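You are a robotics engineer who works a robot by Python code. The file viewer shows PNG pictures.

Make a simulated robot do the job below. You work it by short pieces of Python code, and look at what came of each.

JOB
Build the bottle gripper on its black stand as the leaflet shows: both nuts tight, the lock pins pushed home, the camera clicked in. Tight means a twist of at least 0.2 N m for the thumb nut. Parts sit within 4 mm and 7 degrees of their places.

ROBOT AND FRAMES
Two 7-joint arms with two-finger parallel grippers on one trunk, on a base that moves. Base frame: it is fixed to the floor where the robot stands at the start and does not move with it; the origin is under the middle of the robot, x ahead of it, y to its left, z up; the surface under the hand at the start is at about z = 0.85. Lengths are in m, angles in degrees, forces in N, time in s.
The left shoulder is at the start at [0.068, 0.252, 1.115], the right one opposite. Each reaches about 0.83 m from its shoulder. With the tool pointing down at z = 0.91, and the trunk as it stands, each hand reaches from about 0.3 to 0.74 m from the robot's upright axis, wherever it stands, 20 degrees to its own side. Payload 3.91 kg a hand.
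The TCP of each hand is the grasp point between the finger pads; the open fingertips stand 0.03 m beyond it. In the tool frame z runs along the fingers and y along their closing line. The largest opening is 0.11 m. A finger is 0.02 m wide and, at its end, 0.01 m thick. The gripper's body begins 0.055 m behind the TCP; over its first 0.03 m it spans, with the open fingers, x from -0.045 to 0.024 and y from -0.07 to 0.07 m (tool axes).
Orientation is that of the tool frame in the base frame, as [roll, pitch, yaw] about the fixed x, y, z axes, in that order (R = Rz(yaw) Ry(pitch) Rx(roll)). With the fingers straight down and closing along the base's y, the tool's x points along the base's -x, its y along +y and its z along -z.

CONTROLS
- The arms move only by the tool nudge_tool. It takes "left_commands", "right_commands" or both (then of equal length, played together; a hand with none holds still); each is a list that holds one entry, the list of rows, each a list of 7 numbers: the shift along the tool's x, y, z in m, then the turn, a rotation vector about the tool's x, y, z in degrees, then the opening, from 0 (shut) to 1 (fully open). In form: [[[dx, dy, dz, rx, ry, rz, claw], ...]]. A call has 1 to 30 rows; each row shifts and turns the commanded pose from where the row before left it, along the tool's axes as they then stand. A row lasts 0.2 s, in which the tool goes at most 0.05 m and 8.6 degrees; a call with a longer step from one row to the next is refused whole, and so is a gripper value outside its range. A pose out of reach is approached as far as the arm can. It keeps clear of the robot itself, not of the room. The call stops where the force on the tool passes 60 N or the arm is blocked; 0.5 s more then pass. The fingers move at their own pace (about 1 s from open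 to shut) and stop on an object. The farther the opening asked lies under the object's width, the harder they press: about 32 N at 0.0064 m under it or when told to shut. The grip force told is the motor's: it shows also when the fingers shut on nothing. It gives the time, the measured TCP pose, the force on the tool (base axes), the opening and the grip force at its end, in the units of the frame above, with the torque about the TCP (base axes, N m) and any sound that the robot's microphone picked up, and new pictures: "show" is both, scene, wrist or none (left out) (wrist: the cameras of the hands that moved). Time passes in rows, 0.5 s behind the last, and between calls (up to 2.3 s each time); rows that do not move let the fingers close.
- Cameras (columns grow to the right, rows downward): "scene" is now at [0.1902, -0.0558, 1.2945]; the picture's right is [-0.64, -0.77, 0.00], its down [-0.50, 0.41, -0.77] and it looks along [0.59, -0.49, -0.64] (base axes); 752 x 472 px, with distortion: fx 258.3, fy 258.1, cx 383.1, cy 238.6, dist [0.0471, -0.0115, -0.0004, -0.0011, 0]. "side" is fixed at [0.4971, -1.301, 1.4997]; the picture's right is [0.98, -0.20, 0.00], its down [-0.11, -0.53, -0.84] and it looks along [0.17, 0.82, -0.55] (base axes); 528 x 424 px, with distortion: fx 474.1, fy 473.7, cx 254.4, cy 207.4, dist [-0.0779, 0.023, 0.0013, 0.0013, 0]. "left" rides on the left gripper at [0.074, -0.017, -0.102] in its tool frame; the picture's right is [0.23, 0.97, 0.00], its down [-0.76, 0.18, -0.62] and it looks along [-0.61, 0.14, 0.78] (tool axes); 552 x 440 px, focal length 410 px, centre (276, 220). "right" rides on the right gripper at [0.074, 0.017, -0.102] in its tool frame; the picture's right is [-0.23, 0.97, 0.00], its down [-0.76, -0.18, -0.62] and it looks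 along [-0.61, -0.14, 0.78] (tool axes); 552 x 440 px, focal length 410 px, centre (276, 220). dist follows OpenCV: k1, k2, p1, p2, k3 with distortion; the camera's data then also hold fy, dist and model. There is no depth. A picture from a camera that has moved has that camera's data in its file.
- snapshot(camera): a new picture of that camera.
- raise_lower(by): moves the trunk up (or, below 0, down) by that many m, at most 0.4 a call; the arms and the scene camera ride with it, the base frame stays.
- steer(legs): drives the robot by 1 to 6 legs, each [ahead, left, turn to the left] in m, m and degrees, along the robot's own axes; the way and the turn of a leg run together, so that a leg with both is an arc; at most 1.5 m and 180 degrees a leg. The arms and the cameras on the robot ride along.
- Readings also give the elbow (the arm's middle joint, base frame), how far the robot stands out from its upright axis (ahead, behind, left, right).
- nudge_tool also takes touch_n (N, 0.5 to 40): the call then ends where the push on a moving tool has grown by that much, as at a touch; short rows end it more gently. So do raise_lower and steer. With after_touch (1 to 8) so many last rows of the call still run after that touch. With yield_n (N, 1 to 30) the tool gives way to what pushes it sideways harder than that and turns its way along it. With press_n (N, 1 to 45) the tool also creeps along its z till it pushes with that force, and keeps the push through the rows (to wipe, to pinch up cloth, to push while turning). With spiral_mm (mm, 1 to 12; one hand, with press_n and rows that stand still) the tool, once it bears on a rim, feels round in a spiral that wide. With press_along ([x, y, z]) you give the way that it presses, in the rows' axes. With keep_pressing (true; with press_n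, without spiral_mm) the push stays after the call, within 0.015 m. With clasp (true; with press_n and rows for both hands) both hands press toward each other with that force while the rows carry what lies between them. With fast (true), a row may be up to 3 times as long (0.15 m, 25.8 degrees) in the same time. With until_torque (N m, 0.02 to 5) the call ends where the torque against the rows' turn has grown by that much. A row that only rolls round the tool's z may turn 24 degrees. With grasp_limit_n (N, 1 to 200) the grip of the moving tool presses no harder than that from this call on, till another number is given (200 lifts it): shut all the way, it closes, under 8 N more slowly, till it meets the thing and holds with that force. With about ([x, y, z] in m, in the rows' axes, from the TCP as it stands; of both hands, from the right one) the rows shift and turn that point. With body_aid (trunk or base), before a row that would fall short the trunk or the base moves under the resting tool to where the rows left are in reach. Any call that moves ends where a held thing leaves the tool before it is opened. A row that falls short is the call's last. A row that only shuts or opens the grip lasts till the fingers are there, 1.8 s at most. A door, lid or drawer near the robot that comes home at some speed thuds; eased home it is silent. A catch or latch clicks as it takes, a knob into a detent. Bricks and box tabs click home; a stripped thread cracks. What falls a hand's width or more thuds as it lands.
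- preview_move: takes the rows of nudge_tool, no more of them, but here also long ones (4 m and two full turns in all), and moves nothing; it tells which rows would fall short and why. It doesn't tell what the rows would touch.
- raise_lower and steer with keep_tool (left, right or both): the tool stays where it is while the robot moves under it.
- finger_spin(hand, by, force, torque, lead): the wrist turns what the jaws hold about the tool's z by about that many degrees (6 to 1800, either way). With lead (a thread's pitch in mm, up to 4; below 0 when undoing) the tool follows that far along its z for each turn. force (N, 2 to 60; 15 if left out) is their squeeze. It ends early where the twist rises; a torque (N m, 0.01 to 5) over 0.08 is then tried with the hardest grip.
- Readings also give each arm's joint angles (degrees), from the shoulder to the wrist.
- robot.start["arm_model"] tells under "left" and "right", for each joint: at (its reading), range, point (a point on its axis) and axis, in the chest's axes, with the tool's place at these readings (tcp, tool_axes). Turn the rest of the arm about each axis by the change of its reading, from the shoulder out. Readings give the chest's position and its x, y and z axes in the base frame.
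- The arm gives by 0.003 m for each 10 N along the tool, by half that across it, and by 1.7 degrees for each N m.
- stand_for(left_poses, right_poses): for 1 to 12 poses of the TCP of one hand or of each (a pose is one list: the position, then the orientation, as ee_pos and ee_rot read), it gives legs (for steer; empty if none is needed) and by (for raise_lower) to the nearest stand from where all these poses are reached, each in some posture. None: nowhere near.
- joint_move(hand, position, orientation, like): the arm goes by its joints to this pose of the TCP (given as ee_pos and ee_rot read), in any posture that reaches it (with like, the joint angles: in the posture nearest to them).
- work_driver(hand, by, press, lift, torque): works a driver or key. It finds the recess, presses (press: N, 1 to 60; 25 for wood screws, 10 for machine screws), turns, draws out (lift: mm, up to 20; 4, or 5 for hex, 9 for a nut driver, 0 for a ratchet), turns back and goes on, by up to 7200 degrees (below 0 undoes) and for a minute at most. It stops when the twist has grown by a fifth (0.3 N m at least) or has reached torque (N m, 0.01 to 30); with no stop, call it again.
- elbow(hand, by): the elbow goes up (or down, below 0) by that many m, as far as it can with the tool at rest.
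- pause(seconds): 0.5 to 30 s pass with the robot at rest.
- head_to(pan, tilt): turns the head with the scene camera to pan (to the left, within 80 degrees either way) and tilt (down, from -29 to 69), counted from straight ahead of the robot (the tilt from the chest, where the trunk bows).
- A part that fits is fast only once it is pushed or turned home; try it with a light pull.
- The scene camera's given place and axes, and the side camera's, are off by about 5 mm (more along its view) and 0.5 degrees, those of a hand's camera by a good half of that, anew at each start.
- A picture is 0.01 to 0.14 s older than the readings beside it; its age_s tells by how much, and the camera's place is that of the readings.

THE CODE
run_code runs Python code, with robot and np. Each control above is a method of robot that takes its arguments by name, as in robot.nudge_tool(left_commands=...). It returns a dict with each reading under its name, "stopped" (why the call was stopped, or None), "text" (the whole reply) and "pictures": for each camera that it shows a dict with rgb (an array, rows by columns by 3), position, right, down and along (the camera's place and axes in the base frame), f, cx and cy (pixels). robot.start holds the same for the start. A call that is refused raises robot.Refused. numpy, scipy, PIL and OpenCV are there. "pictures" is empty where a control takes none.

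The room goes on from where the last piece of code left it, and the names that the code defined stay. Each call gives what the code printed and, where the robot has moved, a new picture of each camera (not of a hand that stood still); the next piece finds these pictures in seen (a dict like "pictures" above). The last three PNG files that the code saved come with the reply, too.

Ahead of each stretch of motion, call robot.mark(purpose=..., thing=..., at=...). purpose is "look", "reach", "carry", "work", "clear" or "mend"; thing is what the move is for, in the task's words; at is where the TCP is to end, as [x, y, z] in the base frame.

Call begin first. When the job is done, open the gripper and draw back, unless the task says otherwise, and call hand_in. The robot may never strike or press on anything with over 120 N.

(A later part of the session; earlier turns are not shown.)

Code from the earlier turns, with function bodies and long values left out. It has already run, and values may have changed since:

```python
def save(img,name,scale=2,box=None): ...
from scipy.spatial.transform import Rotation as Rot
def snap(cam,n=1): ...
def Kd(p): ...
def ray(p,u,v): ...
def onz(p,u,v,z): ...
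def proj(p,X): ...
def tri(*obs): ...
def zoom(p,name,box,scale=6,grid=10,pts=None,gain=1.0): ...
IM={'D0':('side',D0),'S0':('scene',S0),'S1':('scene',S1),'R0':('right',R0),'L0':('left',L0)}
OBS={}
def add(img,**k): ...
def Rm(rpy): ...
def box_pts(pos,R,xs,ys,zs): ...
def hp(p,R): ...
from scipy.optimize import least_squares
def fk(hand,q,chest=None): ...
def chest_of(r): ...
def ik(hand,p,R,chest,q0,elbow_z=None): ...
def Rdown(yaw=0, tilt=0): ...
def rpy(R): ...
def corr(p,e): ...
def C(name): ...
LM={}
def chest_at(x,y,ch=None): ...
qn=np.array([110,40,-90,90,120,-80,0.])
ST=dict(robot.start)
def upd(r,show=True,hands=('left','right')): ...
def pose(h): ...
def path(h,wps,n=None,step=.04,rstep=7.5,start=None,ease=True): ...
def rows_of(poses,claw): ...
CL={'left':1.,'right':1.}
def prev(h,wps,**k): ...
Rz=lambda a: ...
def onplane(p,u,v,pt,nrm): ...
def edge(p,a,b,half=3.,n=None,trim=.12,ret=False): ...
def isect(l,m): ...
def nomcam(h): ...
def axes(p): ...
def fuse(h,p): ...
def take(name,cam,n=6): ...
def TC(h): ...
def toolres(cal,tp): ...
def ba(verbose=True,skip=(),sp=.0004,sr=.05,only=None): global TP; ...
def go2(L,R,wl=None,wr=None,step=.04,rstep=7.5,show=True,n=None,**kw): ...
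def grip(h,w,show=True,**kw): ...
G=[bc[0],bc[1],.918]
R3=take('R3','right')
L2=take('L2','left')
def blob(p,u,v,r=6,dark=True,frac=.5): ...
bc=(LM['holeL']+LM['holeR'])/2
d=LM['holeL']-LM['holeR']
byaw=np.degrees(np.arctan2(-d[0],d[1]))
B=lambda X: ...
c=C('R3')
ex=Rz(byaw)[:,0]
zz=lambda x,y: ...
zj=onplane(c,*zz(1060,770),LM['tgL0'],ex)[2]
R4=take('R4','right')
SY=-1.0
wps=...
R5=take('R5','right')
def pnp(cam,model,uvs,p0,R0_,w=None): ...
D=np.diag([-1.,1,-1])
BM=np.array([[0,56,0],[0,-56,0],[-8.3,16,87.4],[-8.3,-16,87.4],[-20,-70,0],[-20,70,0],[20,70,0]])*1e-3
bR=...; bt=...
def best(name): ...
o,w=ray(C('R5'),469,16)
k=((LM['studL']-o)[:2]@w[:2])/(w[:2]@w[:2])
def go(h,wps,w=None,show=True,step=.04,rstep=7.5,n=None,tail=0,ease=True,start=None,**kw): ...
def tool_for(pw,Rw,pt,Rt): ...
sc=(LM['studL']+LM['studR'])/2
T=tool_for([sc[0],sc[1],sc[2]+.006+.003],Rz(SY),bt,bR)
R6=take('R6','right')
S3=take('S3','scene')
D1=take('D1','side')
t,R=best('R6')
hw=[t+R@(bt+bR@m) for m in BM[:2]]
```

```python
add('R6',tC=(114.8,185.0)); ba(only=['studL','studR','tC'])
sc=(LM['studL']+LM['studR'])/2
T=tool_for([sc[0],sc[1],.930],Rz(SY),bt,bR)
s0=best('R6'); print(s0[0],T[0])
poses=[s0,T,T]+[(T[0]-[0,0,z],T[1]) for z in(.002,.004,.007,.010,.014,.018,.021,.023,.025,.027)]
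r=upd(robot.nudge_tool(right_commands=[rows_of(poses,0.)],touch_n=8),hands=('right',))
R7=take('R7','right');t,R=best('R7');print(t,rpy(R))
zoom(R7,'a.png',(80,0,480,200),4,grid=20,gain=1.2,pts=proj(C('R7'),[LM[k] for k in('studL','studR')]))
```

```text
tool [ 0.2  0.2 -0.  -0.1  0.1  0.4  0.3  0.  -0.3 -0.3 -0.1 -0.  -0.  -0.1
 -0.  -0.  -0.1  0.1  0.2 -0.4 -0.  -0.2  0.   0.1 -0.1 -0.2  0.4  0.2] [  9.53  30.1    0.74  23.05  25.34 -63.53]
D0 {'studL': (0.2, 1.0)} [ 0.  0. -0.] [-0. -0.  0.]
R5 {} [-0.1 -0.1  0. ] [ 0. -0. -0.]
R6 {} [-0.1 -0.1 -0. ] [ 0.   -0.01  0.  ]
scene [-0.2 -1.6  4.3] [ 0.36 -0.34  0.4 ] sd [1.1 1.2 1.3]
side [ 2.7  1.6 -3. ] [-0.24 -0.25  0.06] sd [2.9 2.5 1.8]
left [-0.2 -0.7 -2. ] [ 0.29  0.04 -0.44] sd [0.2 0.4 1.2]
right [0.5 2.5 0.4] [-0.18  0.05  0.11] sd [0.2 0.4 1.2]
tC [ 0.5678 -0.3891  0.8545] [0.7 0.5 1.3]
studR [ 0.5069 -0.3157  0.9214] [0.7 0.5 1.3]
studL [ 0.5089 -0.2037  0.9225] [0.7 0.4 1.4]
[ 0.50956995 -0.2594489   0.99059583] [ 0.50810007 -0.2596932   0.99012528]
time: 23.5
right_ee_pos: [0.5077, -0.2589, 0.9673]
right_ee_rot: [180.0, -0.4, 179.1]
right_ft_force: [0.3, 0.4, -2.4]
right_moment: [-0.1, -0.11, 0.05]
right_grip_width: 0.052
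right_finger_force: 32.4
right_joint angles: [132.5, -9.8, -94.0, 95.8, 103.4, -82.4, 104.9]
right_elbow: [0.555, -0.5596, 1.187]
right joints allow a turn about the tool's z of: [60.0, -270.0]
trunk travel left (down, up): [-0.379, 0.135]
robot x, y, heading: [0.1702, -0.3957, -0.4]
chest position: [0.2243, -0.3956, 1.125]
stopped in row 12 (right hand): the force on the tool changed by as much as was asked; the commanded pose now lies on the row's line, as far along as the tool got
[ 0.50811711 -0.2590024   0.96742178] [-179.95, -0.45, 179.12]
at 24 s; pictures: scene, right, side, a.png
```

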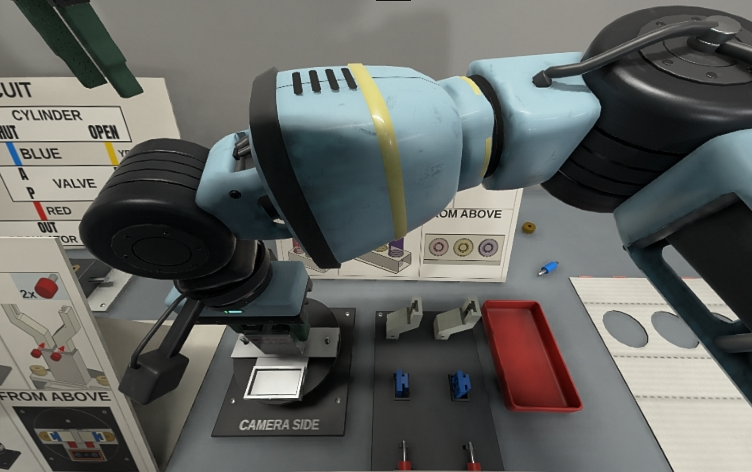

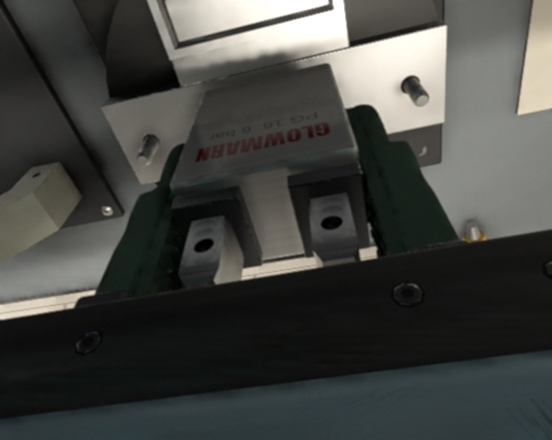

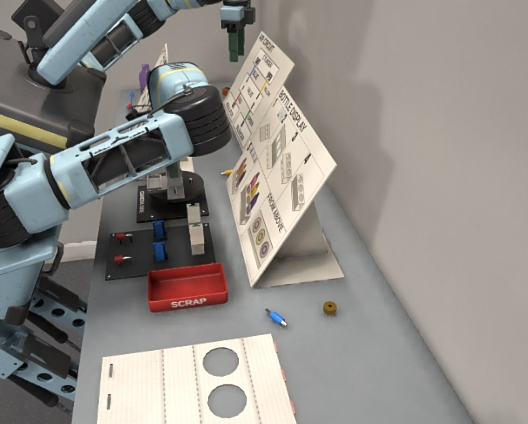

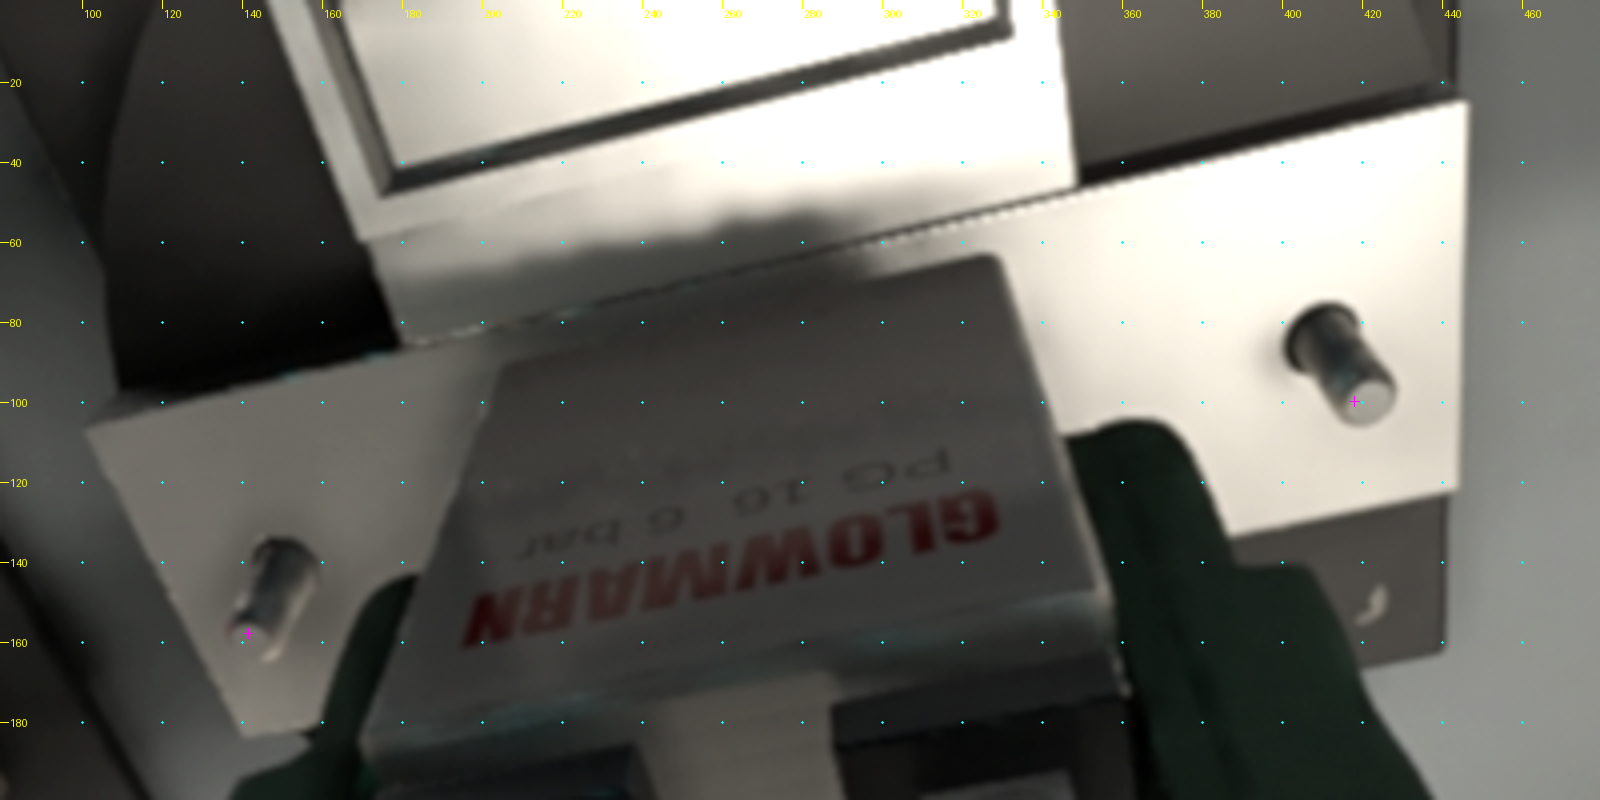

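```python
add('R7',studL=(421.5,100.3),studR=(143.0,160.0))
robot.mark(purpose="clear",thing="gripper body",at=[.508,-.26,1.05])
r=grip('right',.066)
SHEETS={'grip':(np.array([.3725,-.131,.851]),LM['gTR'],LM['gTL']),'disp':(np.array([.643,-.2012,.851]),LM['dTL'],LM['dTR']),'air':(LM['aTR']-[.151,0,.264],LM['aTR'],LM['aTL'])}
def sdist(P,name):
    b,t,t2=SHEETS[name];u=t-b;v=t2-t
    a=np.clip((P-b)@u/(u@u),0,1);c=np.clip((P-b)@v/(v@v),0,1)
    return np.linalg.norm(P-(b+a[:,None]*u+c[:,None]*v),axis=1)
def grid3(xs,ys,zs,n=5): return np.array([[x,y,z] for x in np.linspace(*xs,n) for y in np.linspace(*ys,n) for z in np.linspace(*zs,n)])
def handpts(h,w=.04):
    n=nomcam(h);A=axes(n)
    return np.vstack([grid3((-.024,.024),(-.058,.058),(-.103,-.055)),grid3((-.046,-.02),(-.03,.03),(-.112,-.066)),grid3((-.01,.01),(-w/2-.015,w/2+.015),(-.07,.03)),n['position']+grid3((-.021,.021),(-.016,.016),(-.04,0.003))@A.T])
def clear(h,q,ch,w=.04):
    t,R,pts,ax=fk(h,q,ch);S,E,W=pts[1],pts[3],pts[5];f=(E-W)/np.linalg.norm(E-W)
    parts={'upper':(np.linspace(S,E,10),.05),'elbow':(E[None],.072),'fore':(np.linspace(E,W,12),.048),'bulge':(np.array([W+f*s for s in(.075,.1,.13)]),.07),'wrist':(np.array([W,W+R[:,2]*.05]),.056),'hand':(t+handpts(h,w)@R.T,0)}
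    return {k:min((round(float(sdist(P,s).min()-rad),3),s) for s in SHEETS) for k,(P,rad) in parts.items()}
ch=chest_of(ST);q0=np.array(ST['left_joint angles']);nB=LM['nutB'];nA=LM['nutA']
for yaw in(-25,-40):
  for z,ez in[(1.0,1.29),(.885,1.24),(.885,1.21)]:
    q1,e,pts=ik('left',np.array([nB[0],nB[1],z]),Rdown(yaw),ch,qn,ez); print(yaw,z,q1,e,pts[3].round(3),clear('left',q1,ch))
q1,e,pts=ik('left',np.array([nB[0]-.01,nB[1]+.008,1.0]),Rdown(-35),ch,qn,1.295);print(q1)
for s in np.linspace(0,1,9):
    q=q0+(q1-q0)*s;t,R,pts,_=fk('left',q,ch);print(t.round(3),R[:,2].round(2),clear('left',q,ch))
for yaw in(0,25):
    q,e,pts=ik('right',np.array([nA[0],nA[1],.885]),Rdown(yaw),ch,qn,1.1); print(q,clear('right',q,ch))
```

```text
time: 24.1
right_ee_pos: [0.5078, -0.2589, 0.9674]
right_ee_rot: [-180.0, -0.4, 178.5]
right_ft_force: [-0.8, 0.0, 0.6]
right_mean force: [0.05, 0.02, -0.91]
right_moment: [-0.05, 0.02, 0.0]
right_grip_width: 0.0658
right_finger_force: 0.1
right_joint angles: [132.5, -9.8, -94.0, 95.8, 103.4, -82.4, 105.4]
right_elbow: [0.5527, -0.5629, 1.192]
right joints allow a turn about the tool's z of: [60.0, -270.0]
trunk travel left (down, up): [-0.379, 0.135]
robot x, y, heading: [0.1702, -0.3957, -0.4]
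chest position: [0.2243, -0.3956, 1.125]
-25 1.0 [ 154.5   21.1 -147.    71.6  138.5  -68.7   -1.4] 0.0 [ 0.515 -0.041  1.281] {'upper': (0.098, 'grip'), 'elbow': (0.095, 'grip'), 'fore': (0.053, 'disp'), 'bulge': (0.081, 'disp'), 'wrist': (0.016, 'disp'), 'hand': (0.005, 'disp')}
-25 0.885 [ 143.    21.5 -147.    72.8  132.4  -57.5    1.7] 0.0 [ 0.541 -0.038  1.223] {'upper': (0.048, 'grip'), 'elbow': (0.038, 'grip'), 'fore': (0.021, 'disp'), 'bulge': (0.036, 'disp'), 'wrist': (0.013, 'disp'), 'hand': (0.031, 'disp')}
-25 0.885 [ 140.3   24.8 -140.    72.8  125.   -61.     5. ] 0.0 [ 0.54  -0.023  1.209] {'upper': (0.036, 'grip'), 'elbow': (0.024, 'grip'), 'fore': (0.021, 'disp'), 'bulge': (0.038, 'disp'), 'wrist': (0.013, 'disp'), 'hand': (0.031, 'disp')}
-40 1.0 [ 154.5   21.1 -147.    71.6  138.5  -68.7  -16.4] 0.0 [ 0.515 -0.041  1.281] {'upper': (0.098, 'grip'), 'elbow': (0.095, 'grip'), 'fore': (0.053, 'disp'), 'bulge': (0.081, 'disp'), 'wrist': (0.016, 'disp'), 'hand': (0.007, 'disp')}
-40 0.885 [ 143.    21.5 -147.    72.8  132.4  -57.5  -13.3] 0.0 [ 0.541 -0.038  1.223] {'upper': (0.048, 'grip'), 'elbow': (0.038, 'grip'), 'fore': (0.021, 'disp'), 'bulge': (0.036, 'disp'), 'wrist': (0.013, 'disp'), 'hand': (0.035, 'disp')}
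-40 0.885 [ 140.3   24.8 -139.9   72.8  124.9  -61.   -10. ] 0.0 [ 0.54  -0.023  1.209] {'upper': (0.036, 'grip'), 'elbow': (0.024, 'grip'), 'fore': (0.02, 'disp'), 'bulge': (0.038, 'disp'), 'wrist': (0.012, 'disp'), 'hand': (0.034, 'disp')}
[ 155.9   23.2 -147.    74.9  136.9  -68.   -10.5]
[ 0.699 -0.1    1.19 ] [ 0.  0. -1.] {'upper': (0.093, 'grip'), 'elbow': (0.072, 'grip'), 'fore': (0.096, 'grip'), 'bulge': (0.154, 'grip'), 'wrist': (0.203, 'disp'), 'hand': (0.131, 'disp')}
[ 0.712 -0.121  1.164] [-0.03 -0.01 -1.  ] {'upper': (0.093, 'grip'), 'elbow': (0.074, 'grip'), 'fore': (0.098, 'grip'), 'bulge': (0.147, 'grip'), 'wrist': (0.167, 'disp'), 'hand': (0.102, 'disp')}
[ 0.723 -0.137  1.136] [-0.05 -0.02 -1.  ] {'upper': (0.094, 'grip'), 'elbow': (0.077, 'grip'), 'fore': (0.101, 'grip'), 'bulge': (0.14, 'grip'), 'wrist': (0.133, 'disp'), 'hand': (0.076, 'disp')}
[ 0.733 -0.149  1.109] [-0.07 -0.03 -1.  ] {'upper': (0.096, 'grip'), 'elbow': (0.08, 'grip'), 'fore': (0.103, 'grip'), 'bulge': (0.133, 'grip'), 'wrist': (0.102, 'disp'), 'hand': (0.053, 'disp')}
[ 0.742 -0.156  1.083] [-0.08 -0.03 -1.  ] {'upper': (0.097, 'grip'), 'elbow': (0.083, 'grip'), 'fore': (0.105, 'grip'), 'bulge': (0.127, 'grip'), 'wrist': (0.073, 'disp'), 'hand': (0.032, 'disp')}
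[ 0.751 -0.158  1.058] [-0.07 -0.03 -1.  ] {'upper': (0.098, 'grip'), 'elbow': (0.087, 'grip'), 'fore': (0.1, 'disp'), 'bulge': (0.122, 'disp'), 'wrist': (0.049, 'disp'), 'hand': (0.015, 'disp')}
[ 0.761 -0.154  1.036] [-0.06 -0.03 -1.  ] {'upper': (0.099, 'grip'), 'elbow': (0.091, 'grip'), 'fore': (0.08, 'disp'), 'bulge': (0.108, 'disp'), 'wrist': (0.031, 'disp'), 'hand': (0.004, 'disp')}
[ 0.771 -0.146  1.016] [-0.04 -0.02 -1.  ] {'upper': (0.101, 'grip'), 'elbow': (0.095, 'grip'), 'fore': (0.066, 'disp'), 'bulge': (0.097, 'disp'), 'wrist': (0.023, 'disp'), 'hand': (0.01, 'disp')}
[ 0.783 -0.132  1.   ] [ 0. -0. -1.] {'upper': (0.104, 'grip'), 'elbow': (0.1, 'grip'), 'fore': (0.06, 'disp'), 'bulge': (0.092, 'disp'), 'wrist': (0.025, 'disp'), 'hand': (0.013, 'disp')}
[115.5  45.  -92.   80.7  88.5 -85.4  35.5] {'upper': (0.289, 'disp'), 'elbow': (0.267, 'disp'), 'fore': (0.036, 'disp'), 'bulge': (0.064, 'disp'), 'wrist': (0.028, 'disp'), 'hand': (0.038, 'disp')}
[115.5  45.  -92.   80.7  88.5 -85.4  10.5] {'upper': (0.289, 'disp'), 'elbow': (0.267, 'disp'), 'fore': (0.036, 'disp'), 'bulge': (0.064, 'disp'), 'wrist': (0.028, 'disp'), 'hand': (0.041, 'disp')}
at 24 s; pictures: scene, right, side
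```

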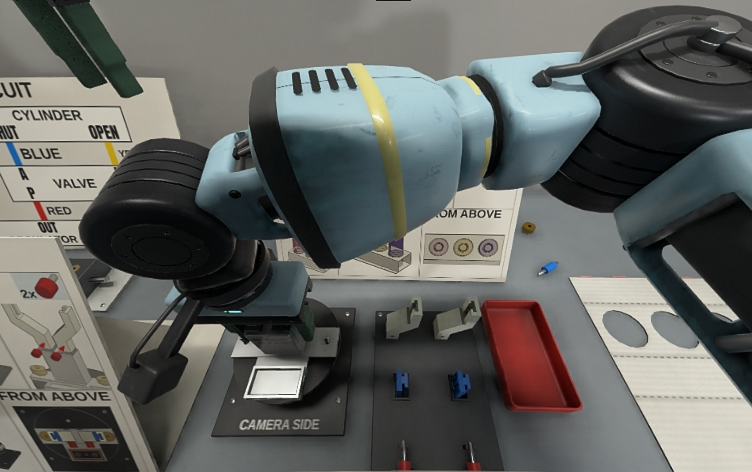

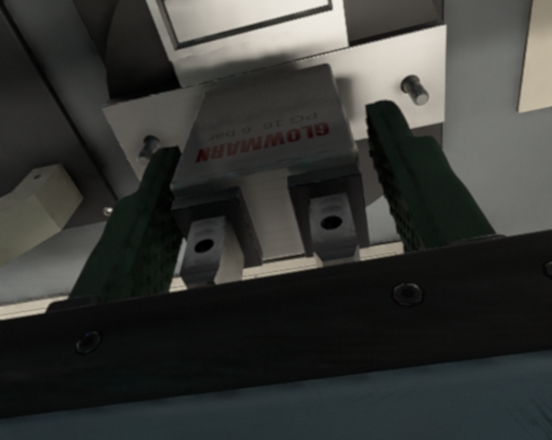

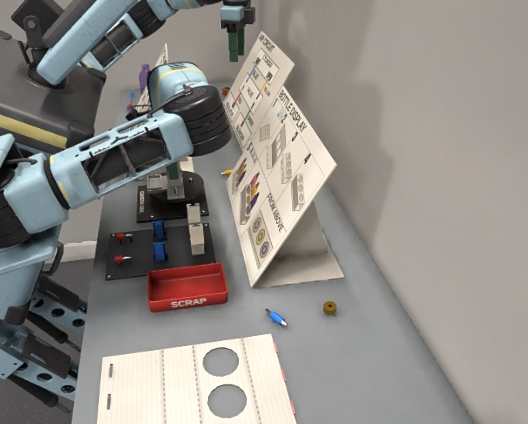

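```python
R8=take('R8','right')
t,R,pts,ax=fk('right',[134.0,-9.7,-91.2,94.8,104.8,-85.1,103.9],ch)
o,w=ray(C('S3'),122,213);s=np.linalg.lstsq(np.c_[w,-ax[5]],pts[5]-o,rcond=None)[0];print('wrist half length',s)
print([np.linalg.norm(onplane(C('S3'),*uv,pts[5]+ax[5]*s[1],ax[5])-pts[5]-ax[5]*s[1]).round(3) for uv in[(130,257),(183,215),(35,190)]])
wps=[([.508,-.26,1.04],Rdown(SY)),([.515,-.33,1.07],Rdown(2)),([.57,-.62,1.03],Rdown(12)),([.68,-.725,.98],Rdown(20)),([nA[0],nA[1],.925],Rdown(20))]
def check(h,wps,ez=None,w=.04,**k):
    q=np.array(ST[h+'_joint angles'],float);ch=chest_of(ST);worst={}
    for p,R in path(h,wps,**k)[1:]:
        q,e,pts=ik(h,p,R,ch,q)
        for a,b in clear(h,q,ch,w).items(): worst[a]=min(worst.get(a,(9,)),b+(tuple(float(x) for x in p.round(3)),))
    print(q,e,pts[3].round(3),worst)
check('right',wps)
robot.mark(purpose="reach",thing="thumb nut",at=[float(nA[0]),float(nA[1]),.884])
r=go('right',wps)
R9=take('R9','right');S4=take('S4','scene')
zoom(R8,'a.png',(80,0,480,300),4,grid=20,gain=1.2)
zoom(R9,'b.png',(220,50,340,160),10,pts=proj(C('R9'),[nA]),gain=1.3)
```

```text
wrist half length [ 0.19021857 -0.03229375]
[np.float64(0.035), np.float64(0.022), np.float64(0.03)]
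[118.9  45.3 -90.5  81.2  90.2 -89.7  15.6] 0.0 [ 0.495 -0.864  1.116] {'upper': (0.193, 'disp', (0.508, -0.259, 0.987)), 'elbow': (0.171, 'disp', (0.508, -0.259, 0.987)), 'fore': (0.037, 'disp', (0.762, -0.71, 0.925)), 'bulge': (0.072, 'disp', (0.762, -0.71, 0.925)), 'wrist': (0.028, 'disp', (0.762, -0.71, 0.925)), 'hand': (0.031, 'disp', (0.752, -0.715, 0.932))}
time: 28.5
right_ee_pos: [0.7638, -0.7115, 0.9224]
right_ee_rot: [179.8, -0.4, -159.6]
right_ft_force: [0.5, 0.0, 0.3]
right_moment: [-0.03, -0.01, -0.02]
right_grip_width: 0.0658
right_finger_force: 0.0
right_joint angles: [118.4, 44.9, -89.9, 80.0, 90.1, -90.1, 14.6]
right_elbow: [0.4996, -0.8624, 1.1108]
right joints allow a turn about the tool's z of: [150.0, -180.0]
trunk travel left (down, up): [-0.379, 0.135]
robot x, y, heading: [0.1702, -0.3957, -0.4]
chest position: [0.2245, -0.3956, 1.1244]
at 29 s; pictures: scene, right, side, a.png, b.png
```

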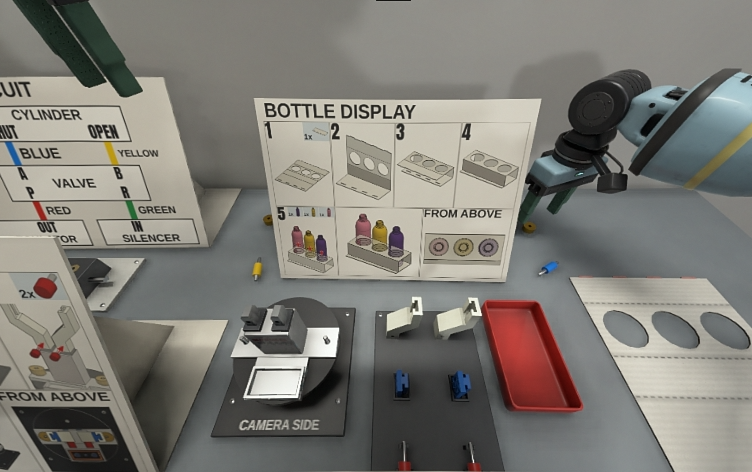

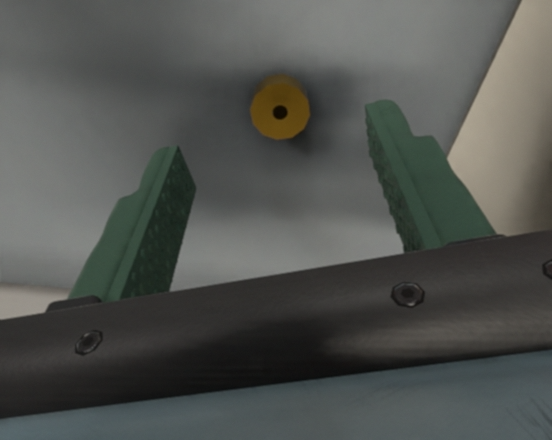

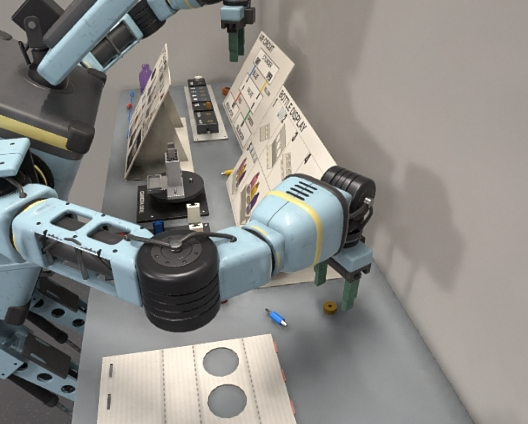

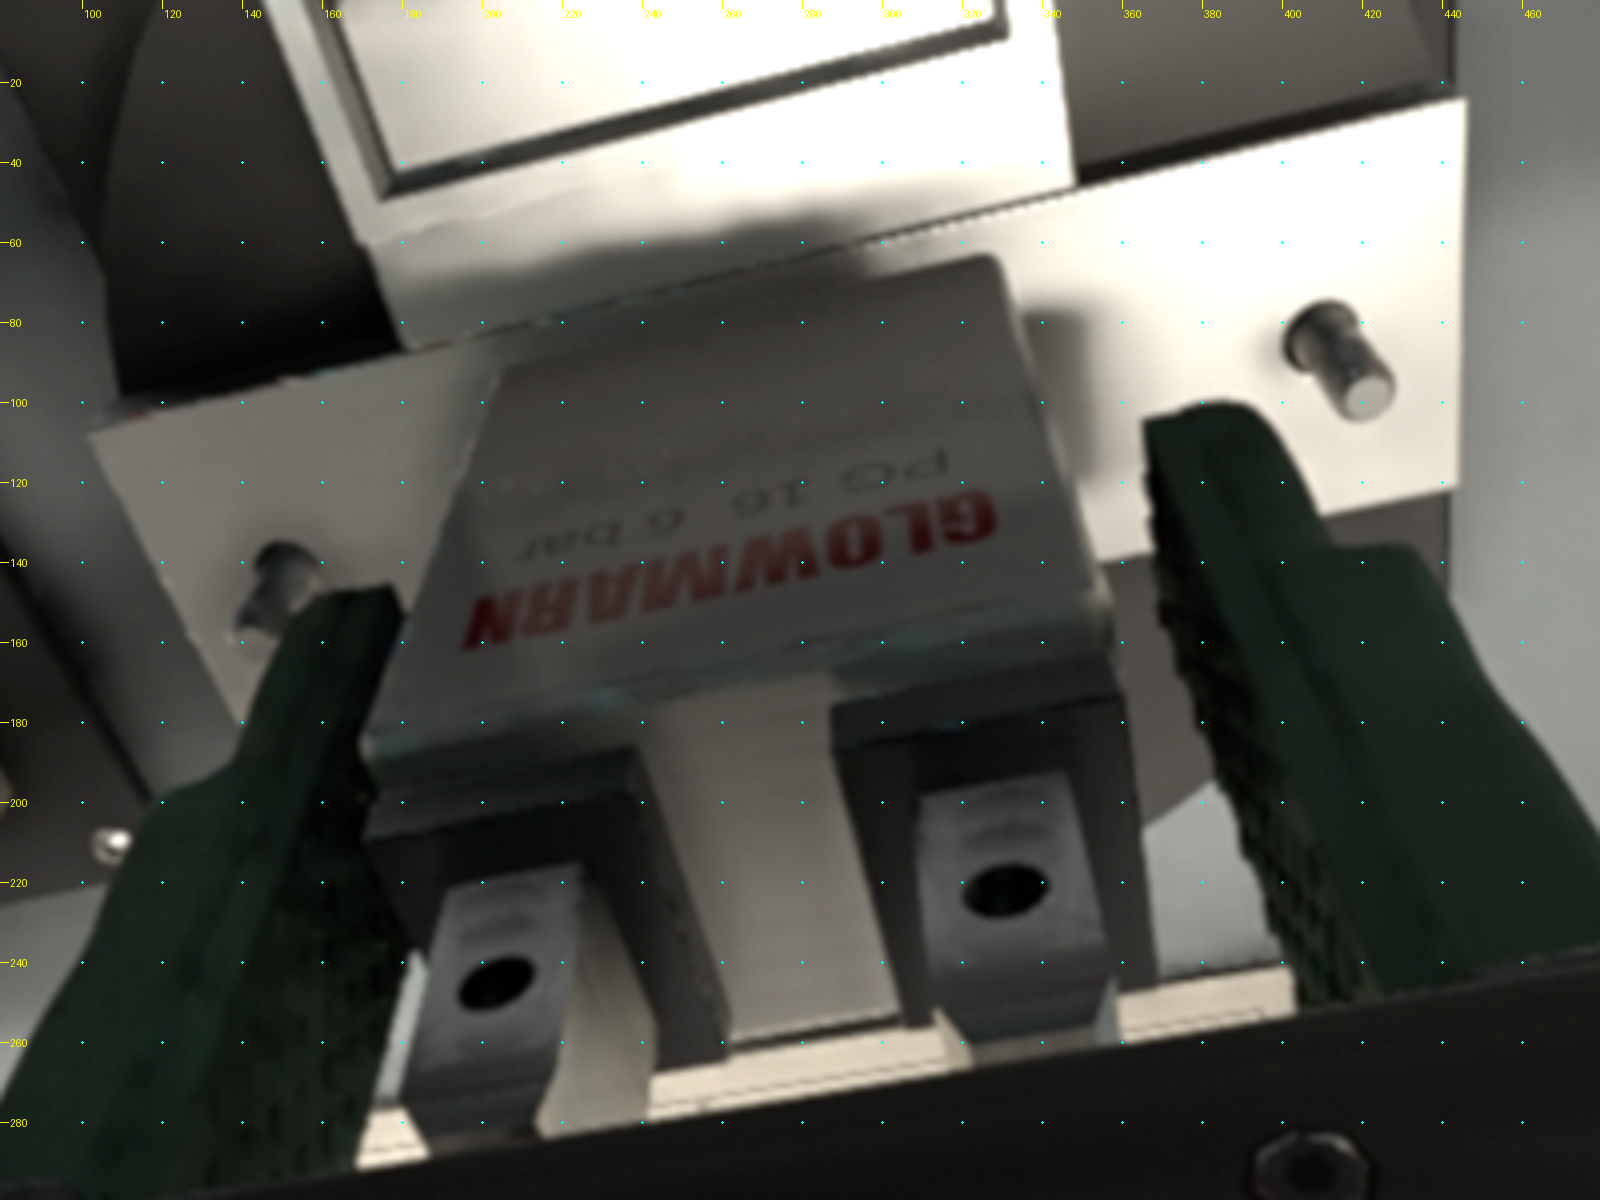

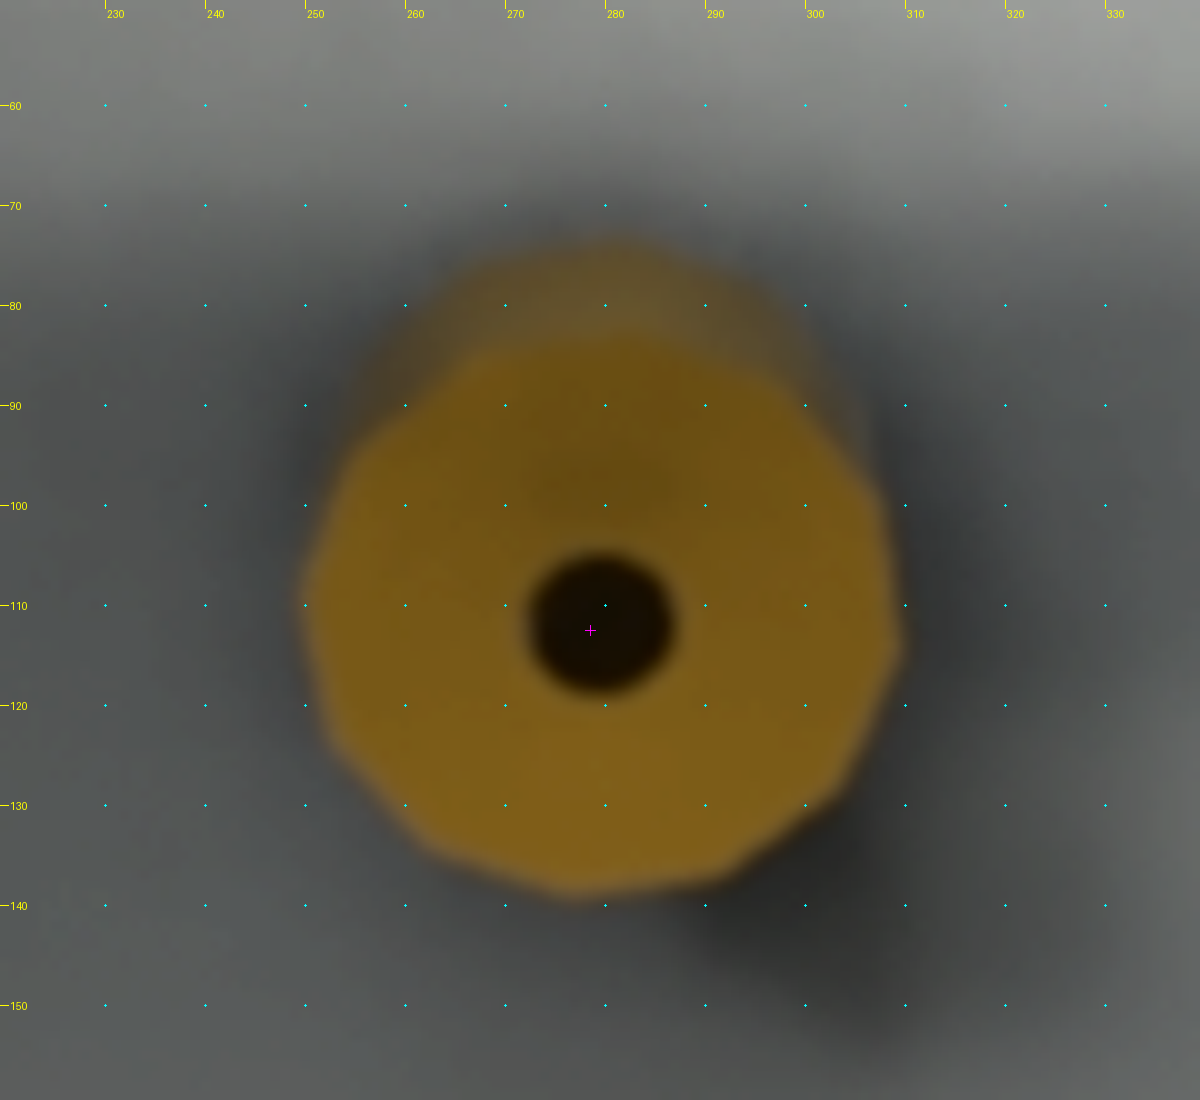

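```python
add('R9',nutA=(279.7,111.8))
add('R8',studL=(421.5,99.0),tC=(107.5,210.8))
ch=chest_of(ST);q0=np.array(ST['left_joint angles'])
tg=np.array([.772,-.112,1.01])
q1,e,pts=ik('left',tg,Rdown(-35),ch,qn,1.295);print(q1,pts[3])
for s in np.linspace(0.25,1,7):
    q=q0+(q1-q0)*s;t,R,pts,_=fk('left',q,ch);print(t.round(3),min(clear('left',q,ch,.05).items(),key=lambda a:a[1]))
robot.mark(purpose="reach",thing="second thumb nut",at=[float(nB[0]),float(nB[1]),.884])
r=upd(robot.joint_move(hand='left',position=tg.tolist(),orientation=rpy(Rdown(-35)),like=q1.tolist()))
L3=take('L3','left')
print(clear('left',ST['left_joint angles'],chest_of(ST),.05))
u,v=proj(C('L3'),nB)[0].astype(int)
zoom(L3,'a.png',(u-50,max(0,v-50),u+50,v+50),10,pts=proj(C('L3'),[nB]),gain=1.5)
```

```text
[ 158.3   26.6 -147.    77.6  135.1  -69.1  -10.8] [ 0.49475351 -0.01043021  1.28981137]
[ 0.721 -0.132  1.14 ] ('elbow', (0.078, 'grip'))
[ 0.73  -0.141  1.114] ('hand', (0.061, 'disp'))
[ 0.738 -0.145  1.09 ] ('hand', (0.043, 'disp'))
[ 0.746 -0.144  1.066] ('hand', (0.029, 'disp'))
[ 0.755 -0.139  1.045] ('hand', (0.023, 'disp'))
[ 0.763 -0.128  1.026] ('hand', (0.029, 'disp'))
[ 0.772 -0.112  1.01 ] ('hand', (0.034, 'disp'))
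time: 30.6
left_ee_pos: [0.7722, -0.1126, 1.0092]
left_ee_rot: [179.9, -0.3, 145.2]
left_ft_force: [0.2, 0.0, 0.1]
left_moment: [-0.01, 0.0, 0.0]
left_grip_width: 0.0499
left_finger_force: 0.2
left_joint angles: [152.8, 31.9, -135.1, 77.3, 124.5, -75.0, -5.5]
left_elbow: [0.4977, 0.0132, 1.2619]
right_ee_pos: [0.7635, -0.7114, 0.9224]
right_ee_rot: [179.8, -0.1, -159.7]
right_ft_force: [0.5, -0.3, -0.3]
right_moment: [-0.02, -0.02, 0.01]
right_grip_width: 0.0658
right_finger_force: 0.0
right_joint angles: [118.2, 44.9, -89.9, 80.1, 90.0, -89.8, 14.7]
right_elbow: [0.4938, -0.8638, 1.1153]
trunk travel left (down, up): [-0.379, 0.135]
robot x, y, heading: [0.1702, -0.3957, -0.4]
chest position: [0.2242, -0.3963, 1.1251]
{'upper': (0.094, 'grip'), 'elbow': (0.08, 'grip'), 'fore': (0.081, 'disp'), 'bulge': (0.103, 'grip'), 'wrist': (0.047, 'disp'), 'hand': (0.032, 'disp')}
at 31 s; pictures: scene, left, side, a.png
```

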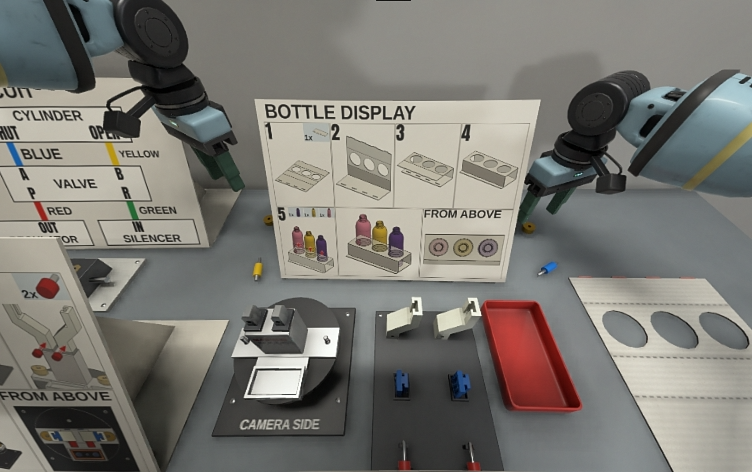

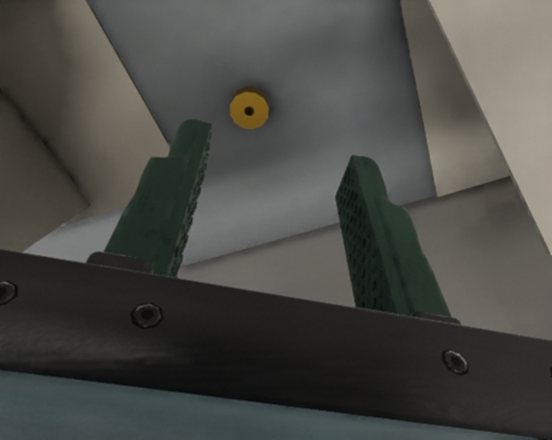

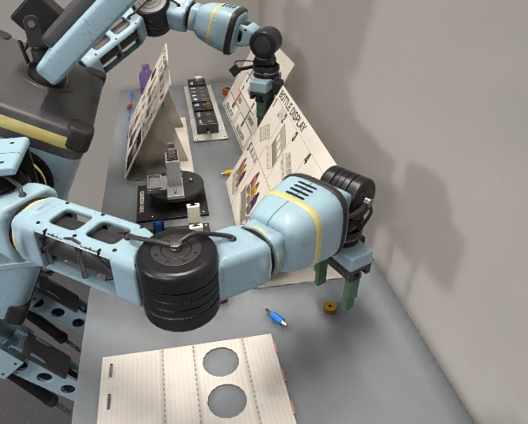

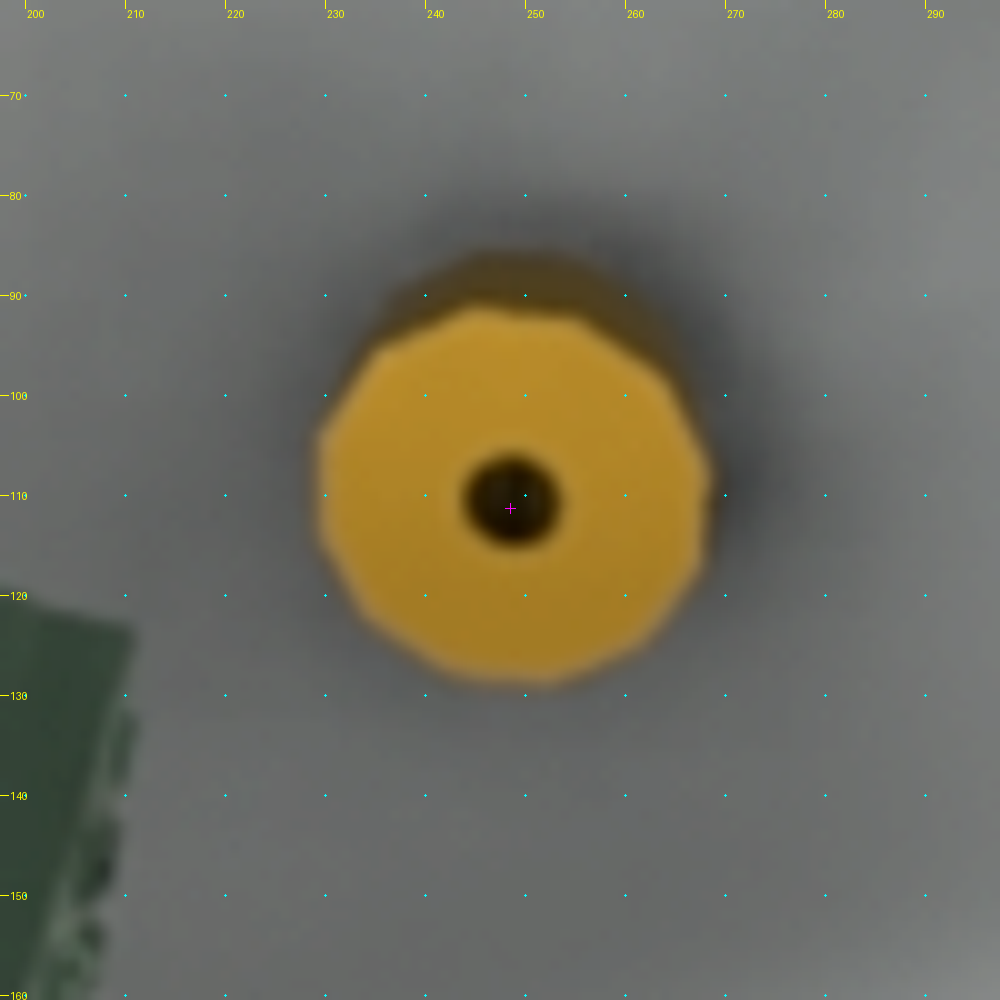

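```python
add('L3',nutB=(198+51.3-.5,61+50.0-.5)); print(u,v,blob(L3,248.8,110.5,9))
ba(only=['nutA','nutB','studL','studR','card'])
nA,nB=LM['nutA'],LM['nutB']
def poly(c,pts,ctr):
    V=np.array([onz(c,*p,ctr[2])-ctr for p in pts]);a=np.arctan2(V[:,1],V[:,0]);print('r',np.linalg.norm(V,axis=1).mean().round(4),'ctr',V.mean(0).round(4),'vertex angle',np.degrees(np.angle(np.exp(12j*a).mean()))/12)
poly(C('L3'),[(198+x/10-.5,61+y/10-.5) for x,y in[(478,305),(578,320),(665,380),(712,470),(700,565),(640,645),(550,687),(450,675),(365,617),(320,530),(320,435),(380,352)]],nB)
poly(C('R9'),[(220+x/10-.5,50+y/10-.5) for x,y in[(298,598),(350,455),(478,355),(640,330),(790,385),(880,497),(905,652),(840,788),(725,877),(570,902),(428,850),(330,740)]],nA)
top=onz(C('R9'),283.5,82.5,nA[2]);o,w=ray(C('R9'),282,72.8);k=((top-o)[:2]@w[:2])/(w[:2]@w[:2]);print('nut bottom',o+k*w,top)
robot.mark(purpose="reach",thing="thumb nuts",at=[float(nA[0]),float(nA[1]),.884])
r=go2([([.787,-.128,.95],Rdown(-35))],[([nA[0],nA[1],.897],Rdown(20))],wl=.045,wr=.045,step=.025)
print(clear('left',ST['left_joint angles'],chest_of(ST),.05))
L4=take('L4','left');R10=take('R10','right')
for n,x in(('L4',nB),('R10',nA)):
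    uv=proj(C(n),x)[0];print(n,uv,blob(IM[n][1],*uv,14),best(n)[0])
```

```text
248 111 (248.74, 110.76)
tool [ 0.1  0.3 -0.1 -0.1  0.1  0.3  0.3 -0.1 -0.3 -0.3 -0.   0.   0.  -0.1
  0.1 -0.  -0.1  0.1  0.2 -0.4 -0.1 -0.2 -0.   0.  -0.1 -0.3  0.4  0.1] [  9.52  30.11   0.69  23.15  25.27 -63.51]
D0 {'studL': (0.1, 0.9)} [ 0.  0. -0.] [-0. -0.  0.]
S2 {'studL': (-0.9, -0.4)} [ 0.3  0.1 -0.1] [ 0.01 -0.   -0.  ]
R9 {} [-0.1  0.1  0. ] [-0.01 -0.01 -0.  ]
L3 {} [-0.1  0.2  0. ] [-0.01 -0.   -0.  ]
scene [-0.6 -2.2  4.3] [ 0.31 -0.32  0.4 ] sd [1.  1.1 1.2]
side [ 3.3  1.6 -2.8] [-0.22 -0.28  0.1 ] sd [2.9 2.5 1.8]
left [-0.2 -0.7 -1.8] [ 0.28  0.03 -0.44] sd [0.2 0.4 1.1]
right [0.4 2.4 0.5] [-0.19  0.09  0.12] sd [0.2 0.4 1.1]
studR [ 0.5073 -0.3156  0.9219] [0.6 0.4 1.2]
studL [ 0.5088 -0.2032  0.923 ] [0.6 0.3 1.2]
nutB [ 0.7922 -0.1397  0.8657] [0.9 0.5 1.6]
nutA [ 0.7621 -0.7096  0.8639] [0.8 0.4 1.4]
card [ 0.641  -0.7417  0.8534] [0.8 0.6 1.4]
r 0.0126 ctr [0. 0. 0.] vertex angle -12.415556757813066
r 0.0126 ctr [0.0001 0.0001 0.    ] vertex angle 1.4670542827064306
nut bottom [ 0.74980648 -0.71013632  0.85258529] [ 0.74973145 -0.70972394  0.86394577]
time: 31.9
left_ee_pos: [0.7875, -0.1279, 0.9515]
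left_ee_rot: [-180.0, 0.5, 144.8]
left_ft_force: [-0.1, 0.5, -0.8]
left_moment: [0.03, 0.02, 0.01]
left_grip_width: 0.0451
left_finger_force: 0.2
left_joint angles: [141.1, 32.9, -124.9, 75.1, 114.7, -74.3, -2.0]
left_elbow: [0.5205, 0.0145, 1.2119]
right_ee_pos: [0.7641, -0.7089, 0.898]
right_ee_rot: [179.8, -0.1, -159.7]
right_ft_force: [1.3, 0.3, -0.4]
right_moment: [-0.02, 0.0, 0.0]
right_grip_width: 0.0449
right_finger_force: 0.1
right_joint angles: [116.0, 44.8, -90.7, 80.4, 88.8, -87.3, 15.1]
right_elbow: [0.4929, -0.8634, 1.1026]
left joints allow a turn about the tool's z of: [170.0, -180.0]
right joints allow a turn about the tool's z of: [150.0, -180.0]
trunk travel left (down, up): [-0.379, 0.135]
robot x, y, heading: [0.1702, -0.3957, -0.4]
chest position: [0.2245, -0.3962, 1.1247]
{'upper': (0.044, 'grip'), 'elbow': (0.025, 'grip'), 'fore': (0.037, 'disp'), 'bulge': (0.073, 'disp'), 'wrist': (0.023, 'disp'), 'hand': (0.02, 'disp')}
L4 [259.92598682 118.50765641] (260.3, 119.3) [ 0.78693408 -0.12831744  0.95208123]
R10 [271.95805789 140.92253695] (272.54, 141.46) [ 0.76338069 -0.70871681  0.89775899]
at 32 s; pictures: scene, right, left, side
```

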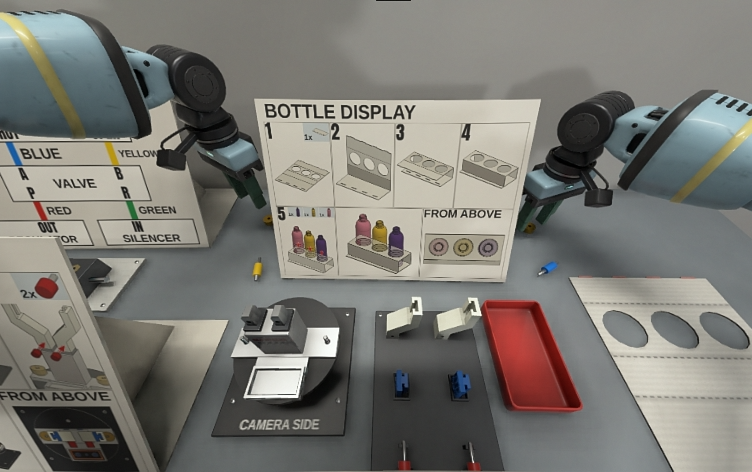

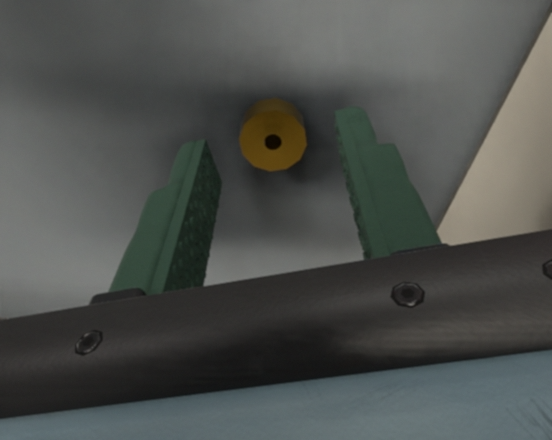

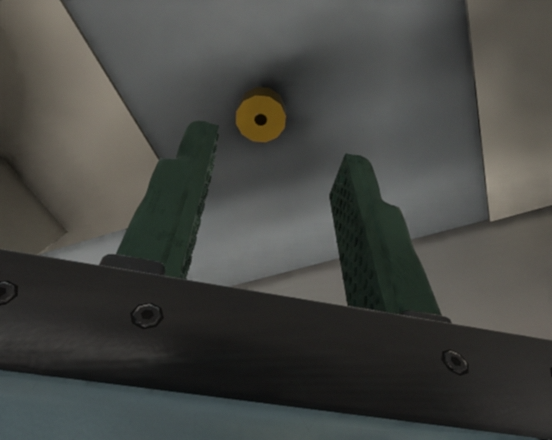

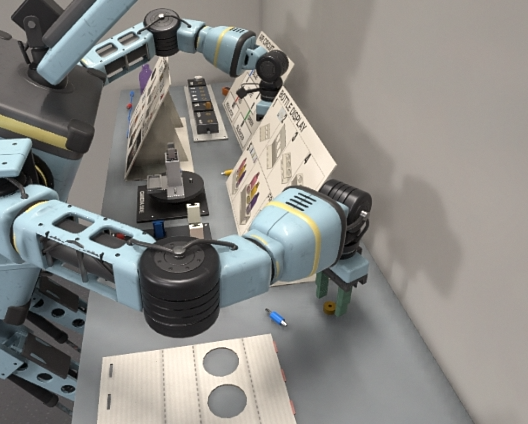

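```python
add('L4',nutB=(260.3,119.3));add('R10',nutA=(272.5,141.4))
ba(only=['nutA','nutB']);nA,nB=LM['nutA'],LM['nutB']
r=upd(robot.elbow(hand='left',by=0.045),hands=('left',))
L5=take('L5','left');R11=take('R11','right')
def nutloc(n,x,rad=14):
    uv=proj(C(n),x)[0];uv=blob(IM[n][1],*uv,rad);uv=blob(IM[n][1],*uv,rad);return onz(C(n),*uv,x[2]),uv
print(nutloc('L5',nB),nutloc('R11',nA),best('L5')[0],best('R11')[0])
print(clear('left',ST['left_joint angles'],chest_of(ST),.05))
```

```text
tool [ 0.1  0.3 -0.1 -0.1  0.1  0.3  0.3 -0.1 -0.3 -0.3 -0.   0.   0.1 -0.1
  0.1 -0.  -0.1  0.1  0.2 -0.4 -0.1 -0.2 -0.  -0.  -0.1 -0.3  0.4  0.1] [  9.52  30.11   0.72  23.17  25.29 -63.55]
D0 {'studL': (0.1, 0.9)} [ 0.  0. -0.] [-0. -0.  0.]
S2 {'studL': (-0.9, -0.4)} [ 0.3  0.1 -0.1] [ 0.01 -0.   -0.  ]
L4 {} [-0.1 -0.1 -0. ] [ 0.01 -0.   -0.  ]
R10 {} [-0.1 -0.1 -0. ] [ 0. -0. -0.]
scene [-0.6 -2.3  4.2] [ 0.32 -0.32  0.4 ] sd [1.  1.1 1.2]
side [ 3.2  1.5 -2.8] [-0.22 -0.27  0.09] sd [2.9 2.5 1.8]
left [-0.2 -0.8 -1.9] [ 0.27  0.03 -0.44] sd [0.2 0.4 1.1]
right [0.4 2.4 0.4] [-0.2   0.09  0.12] sd [0.2 0.4 1.1]
nutB [ 0.7924 -0.1397  0.8657] [0.8 0.4 1.5]
nutA [ 0.7621 -0.7095  0.8641] [0.8 0.3 1.4]
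time: 32.9
left_ee_pos: [0.7868, -0.1297, 0.9513]
left_ee_rot: [-180.0, 0.5, 144.8]
left_ft_force: [0.1, 0.2, 1.3]
left_moment: [-0.01, 0.02, 0.0]
left_grip_width: 0.0451
left_finger_force: 0.0
left_joint angles: [149.7, 25.5, -143.7, 75.2, 131.0, -64.7, -8.5]
left_elbow: [0.5189, -0.0172, 1.2535]
trunk travel left (down, up): [-0.379, 0.135]
robot x, y, heading: [0.1702, -0.3957, -0.4]
chest position: [0.2245, -0.3966, 1.1242]
(array([ 0.79200289, -0.14081709,  0.86573957]), (260.88, 119.23)) (array([ 0.761733  , -0.70971248,  0.86408328]), (272.57, 140.66)) [ 0.78657772 -0.12989274  0.95153468] [ 0.76327792 -0.70900275  0.89765831]
{'upper': (0.077, 'grip'), 'elbow': (0.067, 'grip'), 'fore': (0.036, 'disp'), 'bulge': (0.069, 'disp'), 'wrist': (0.022, 'disp'), 'hand': (0.019, 'disp')}
at 33 s; pictures: scene, side
```

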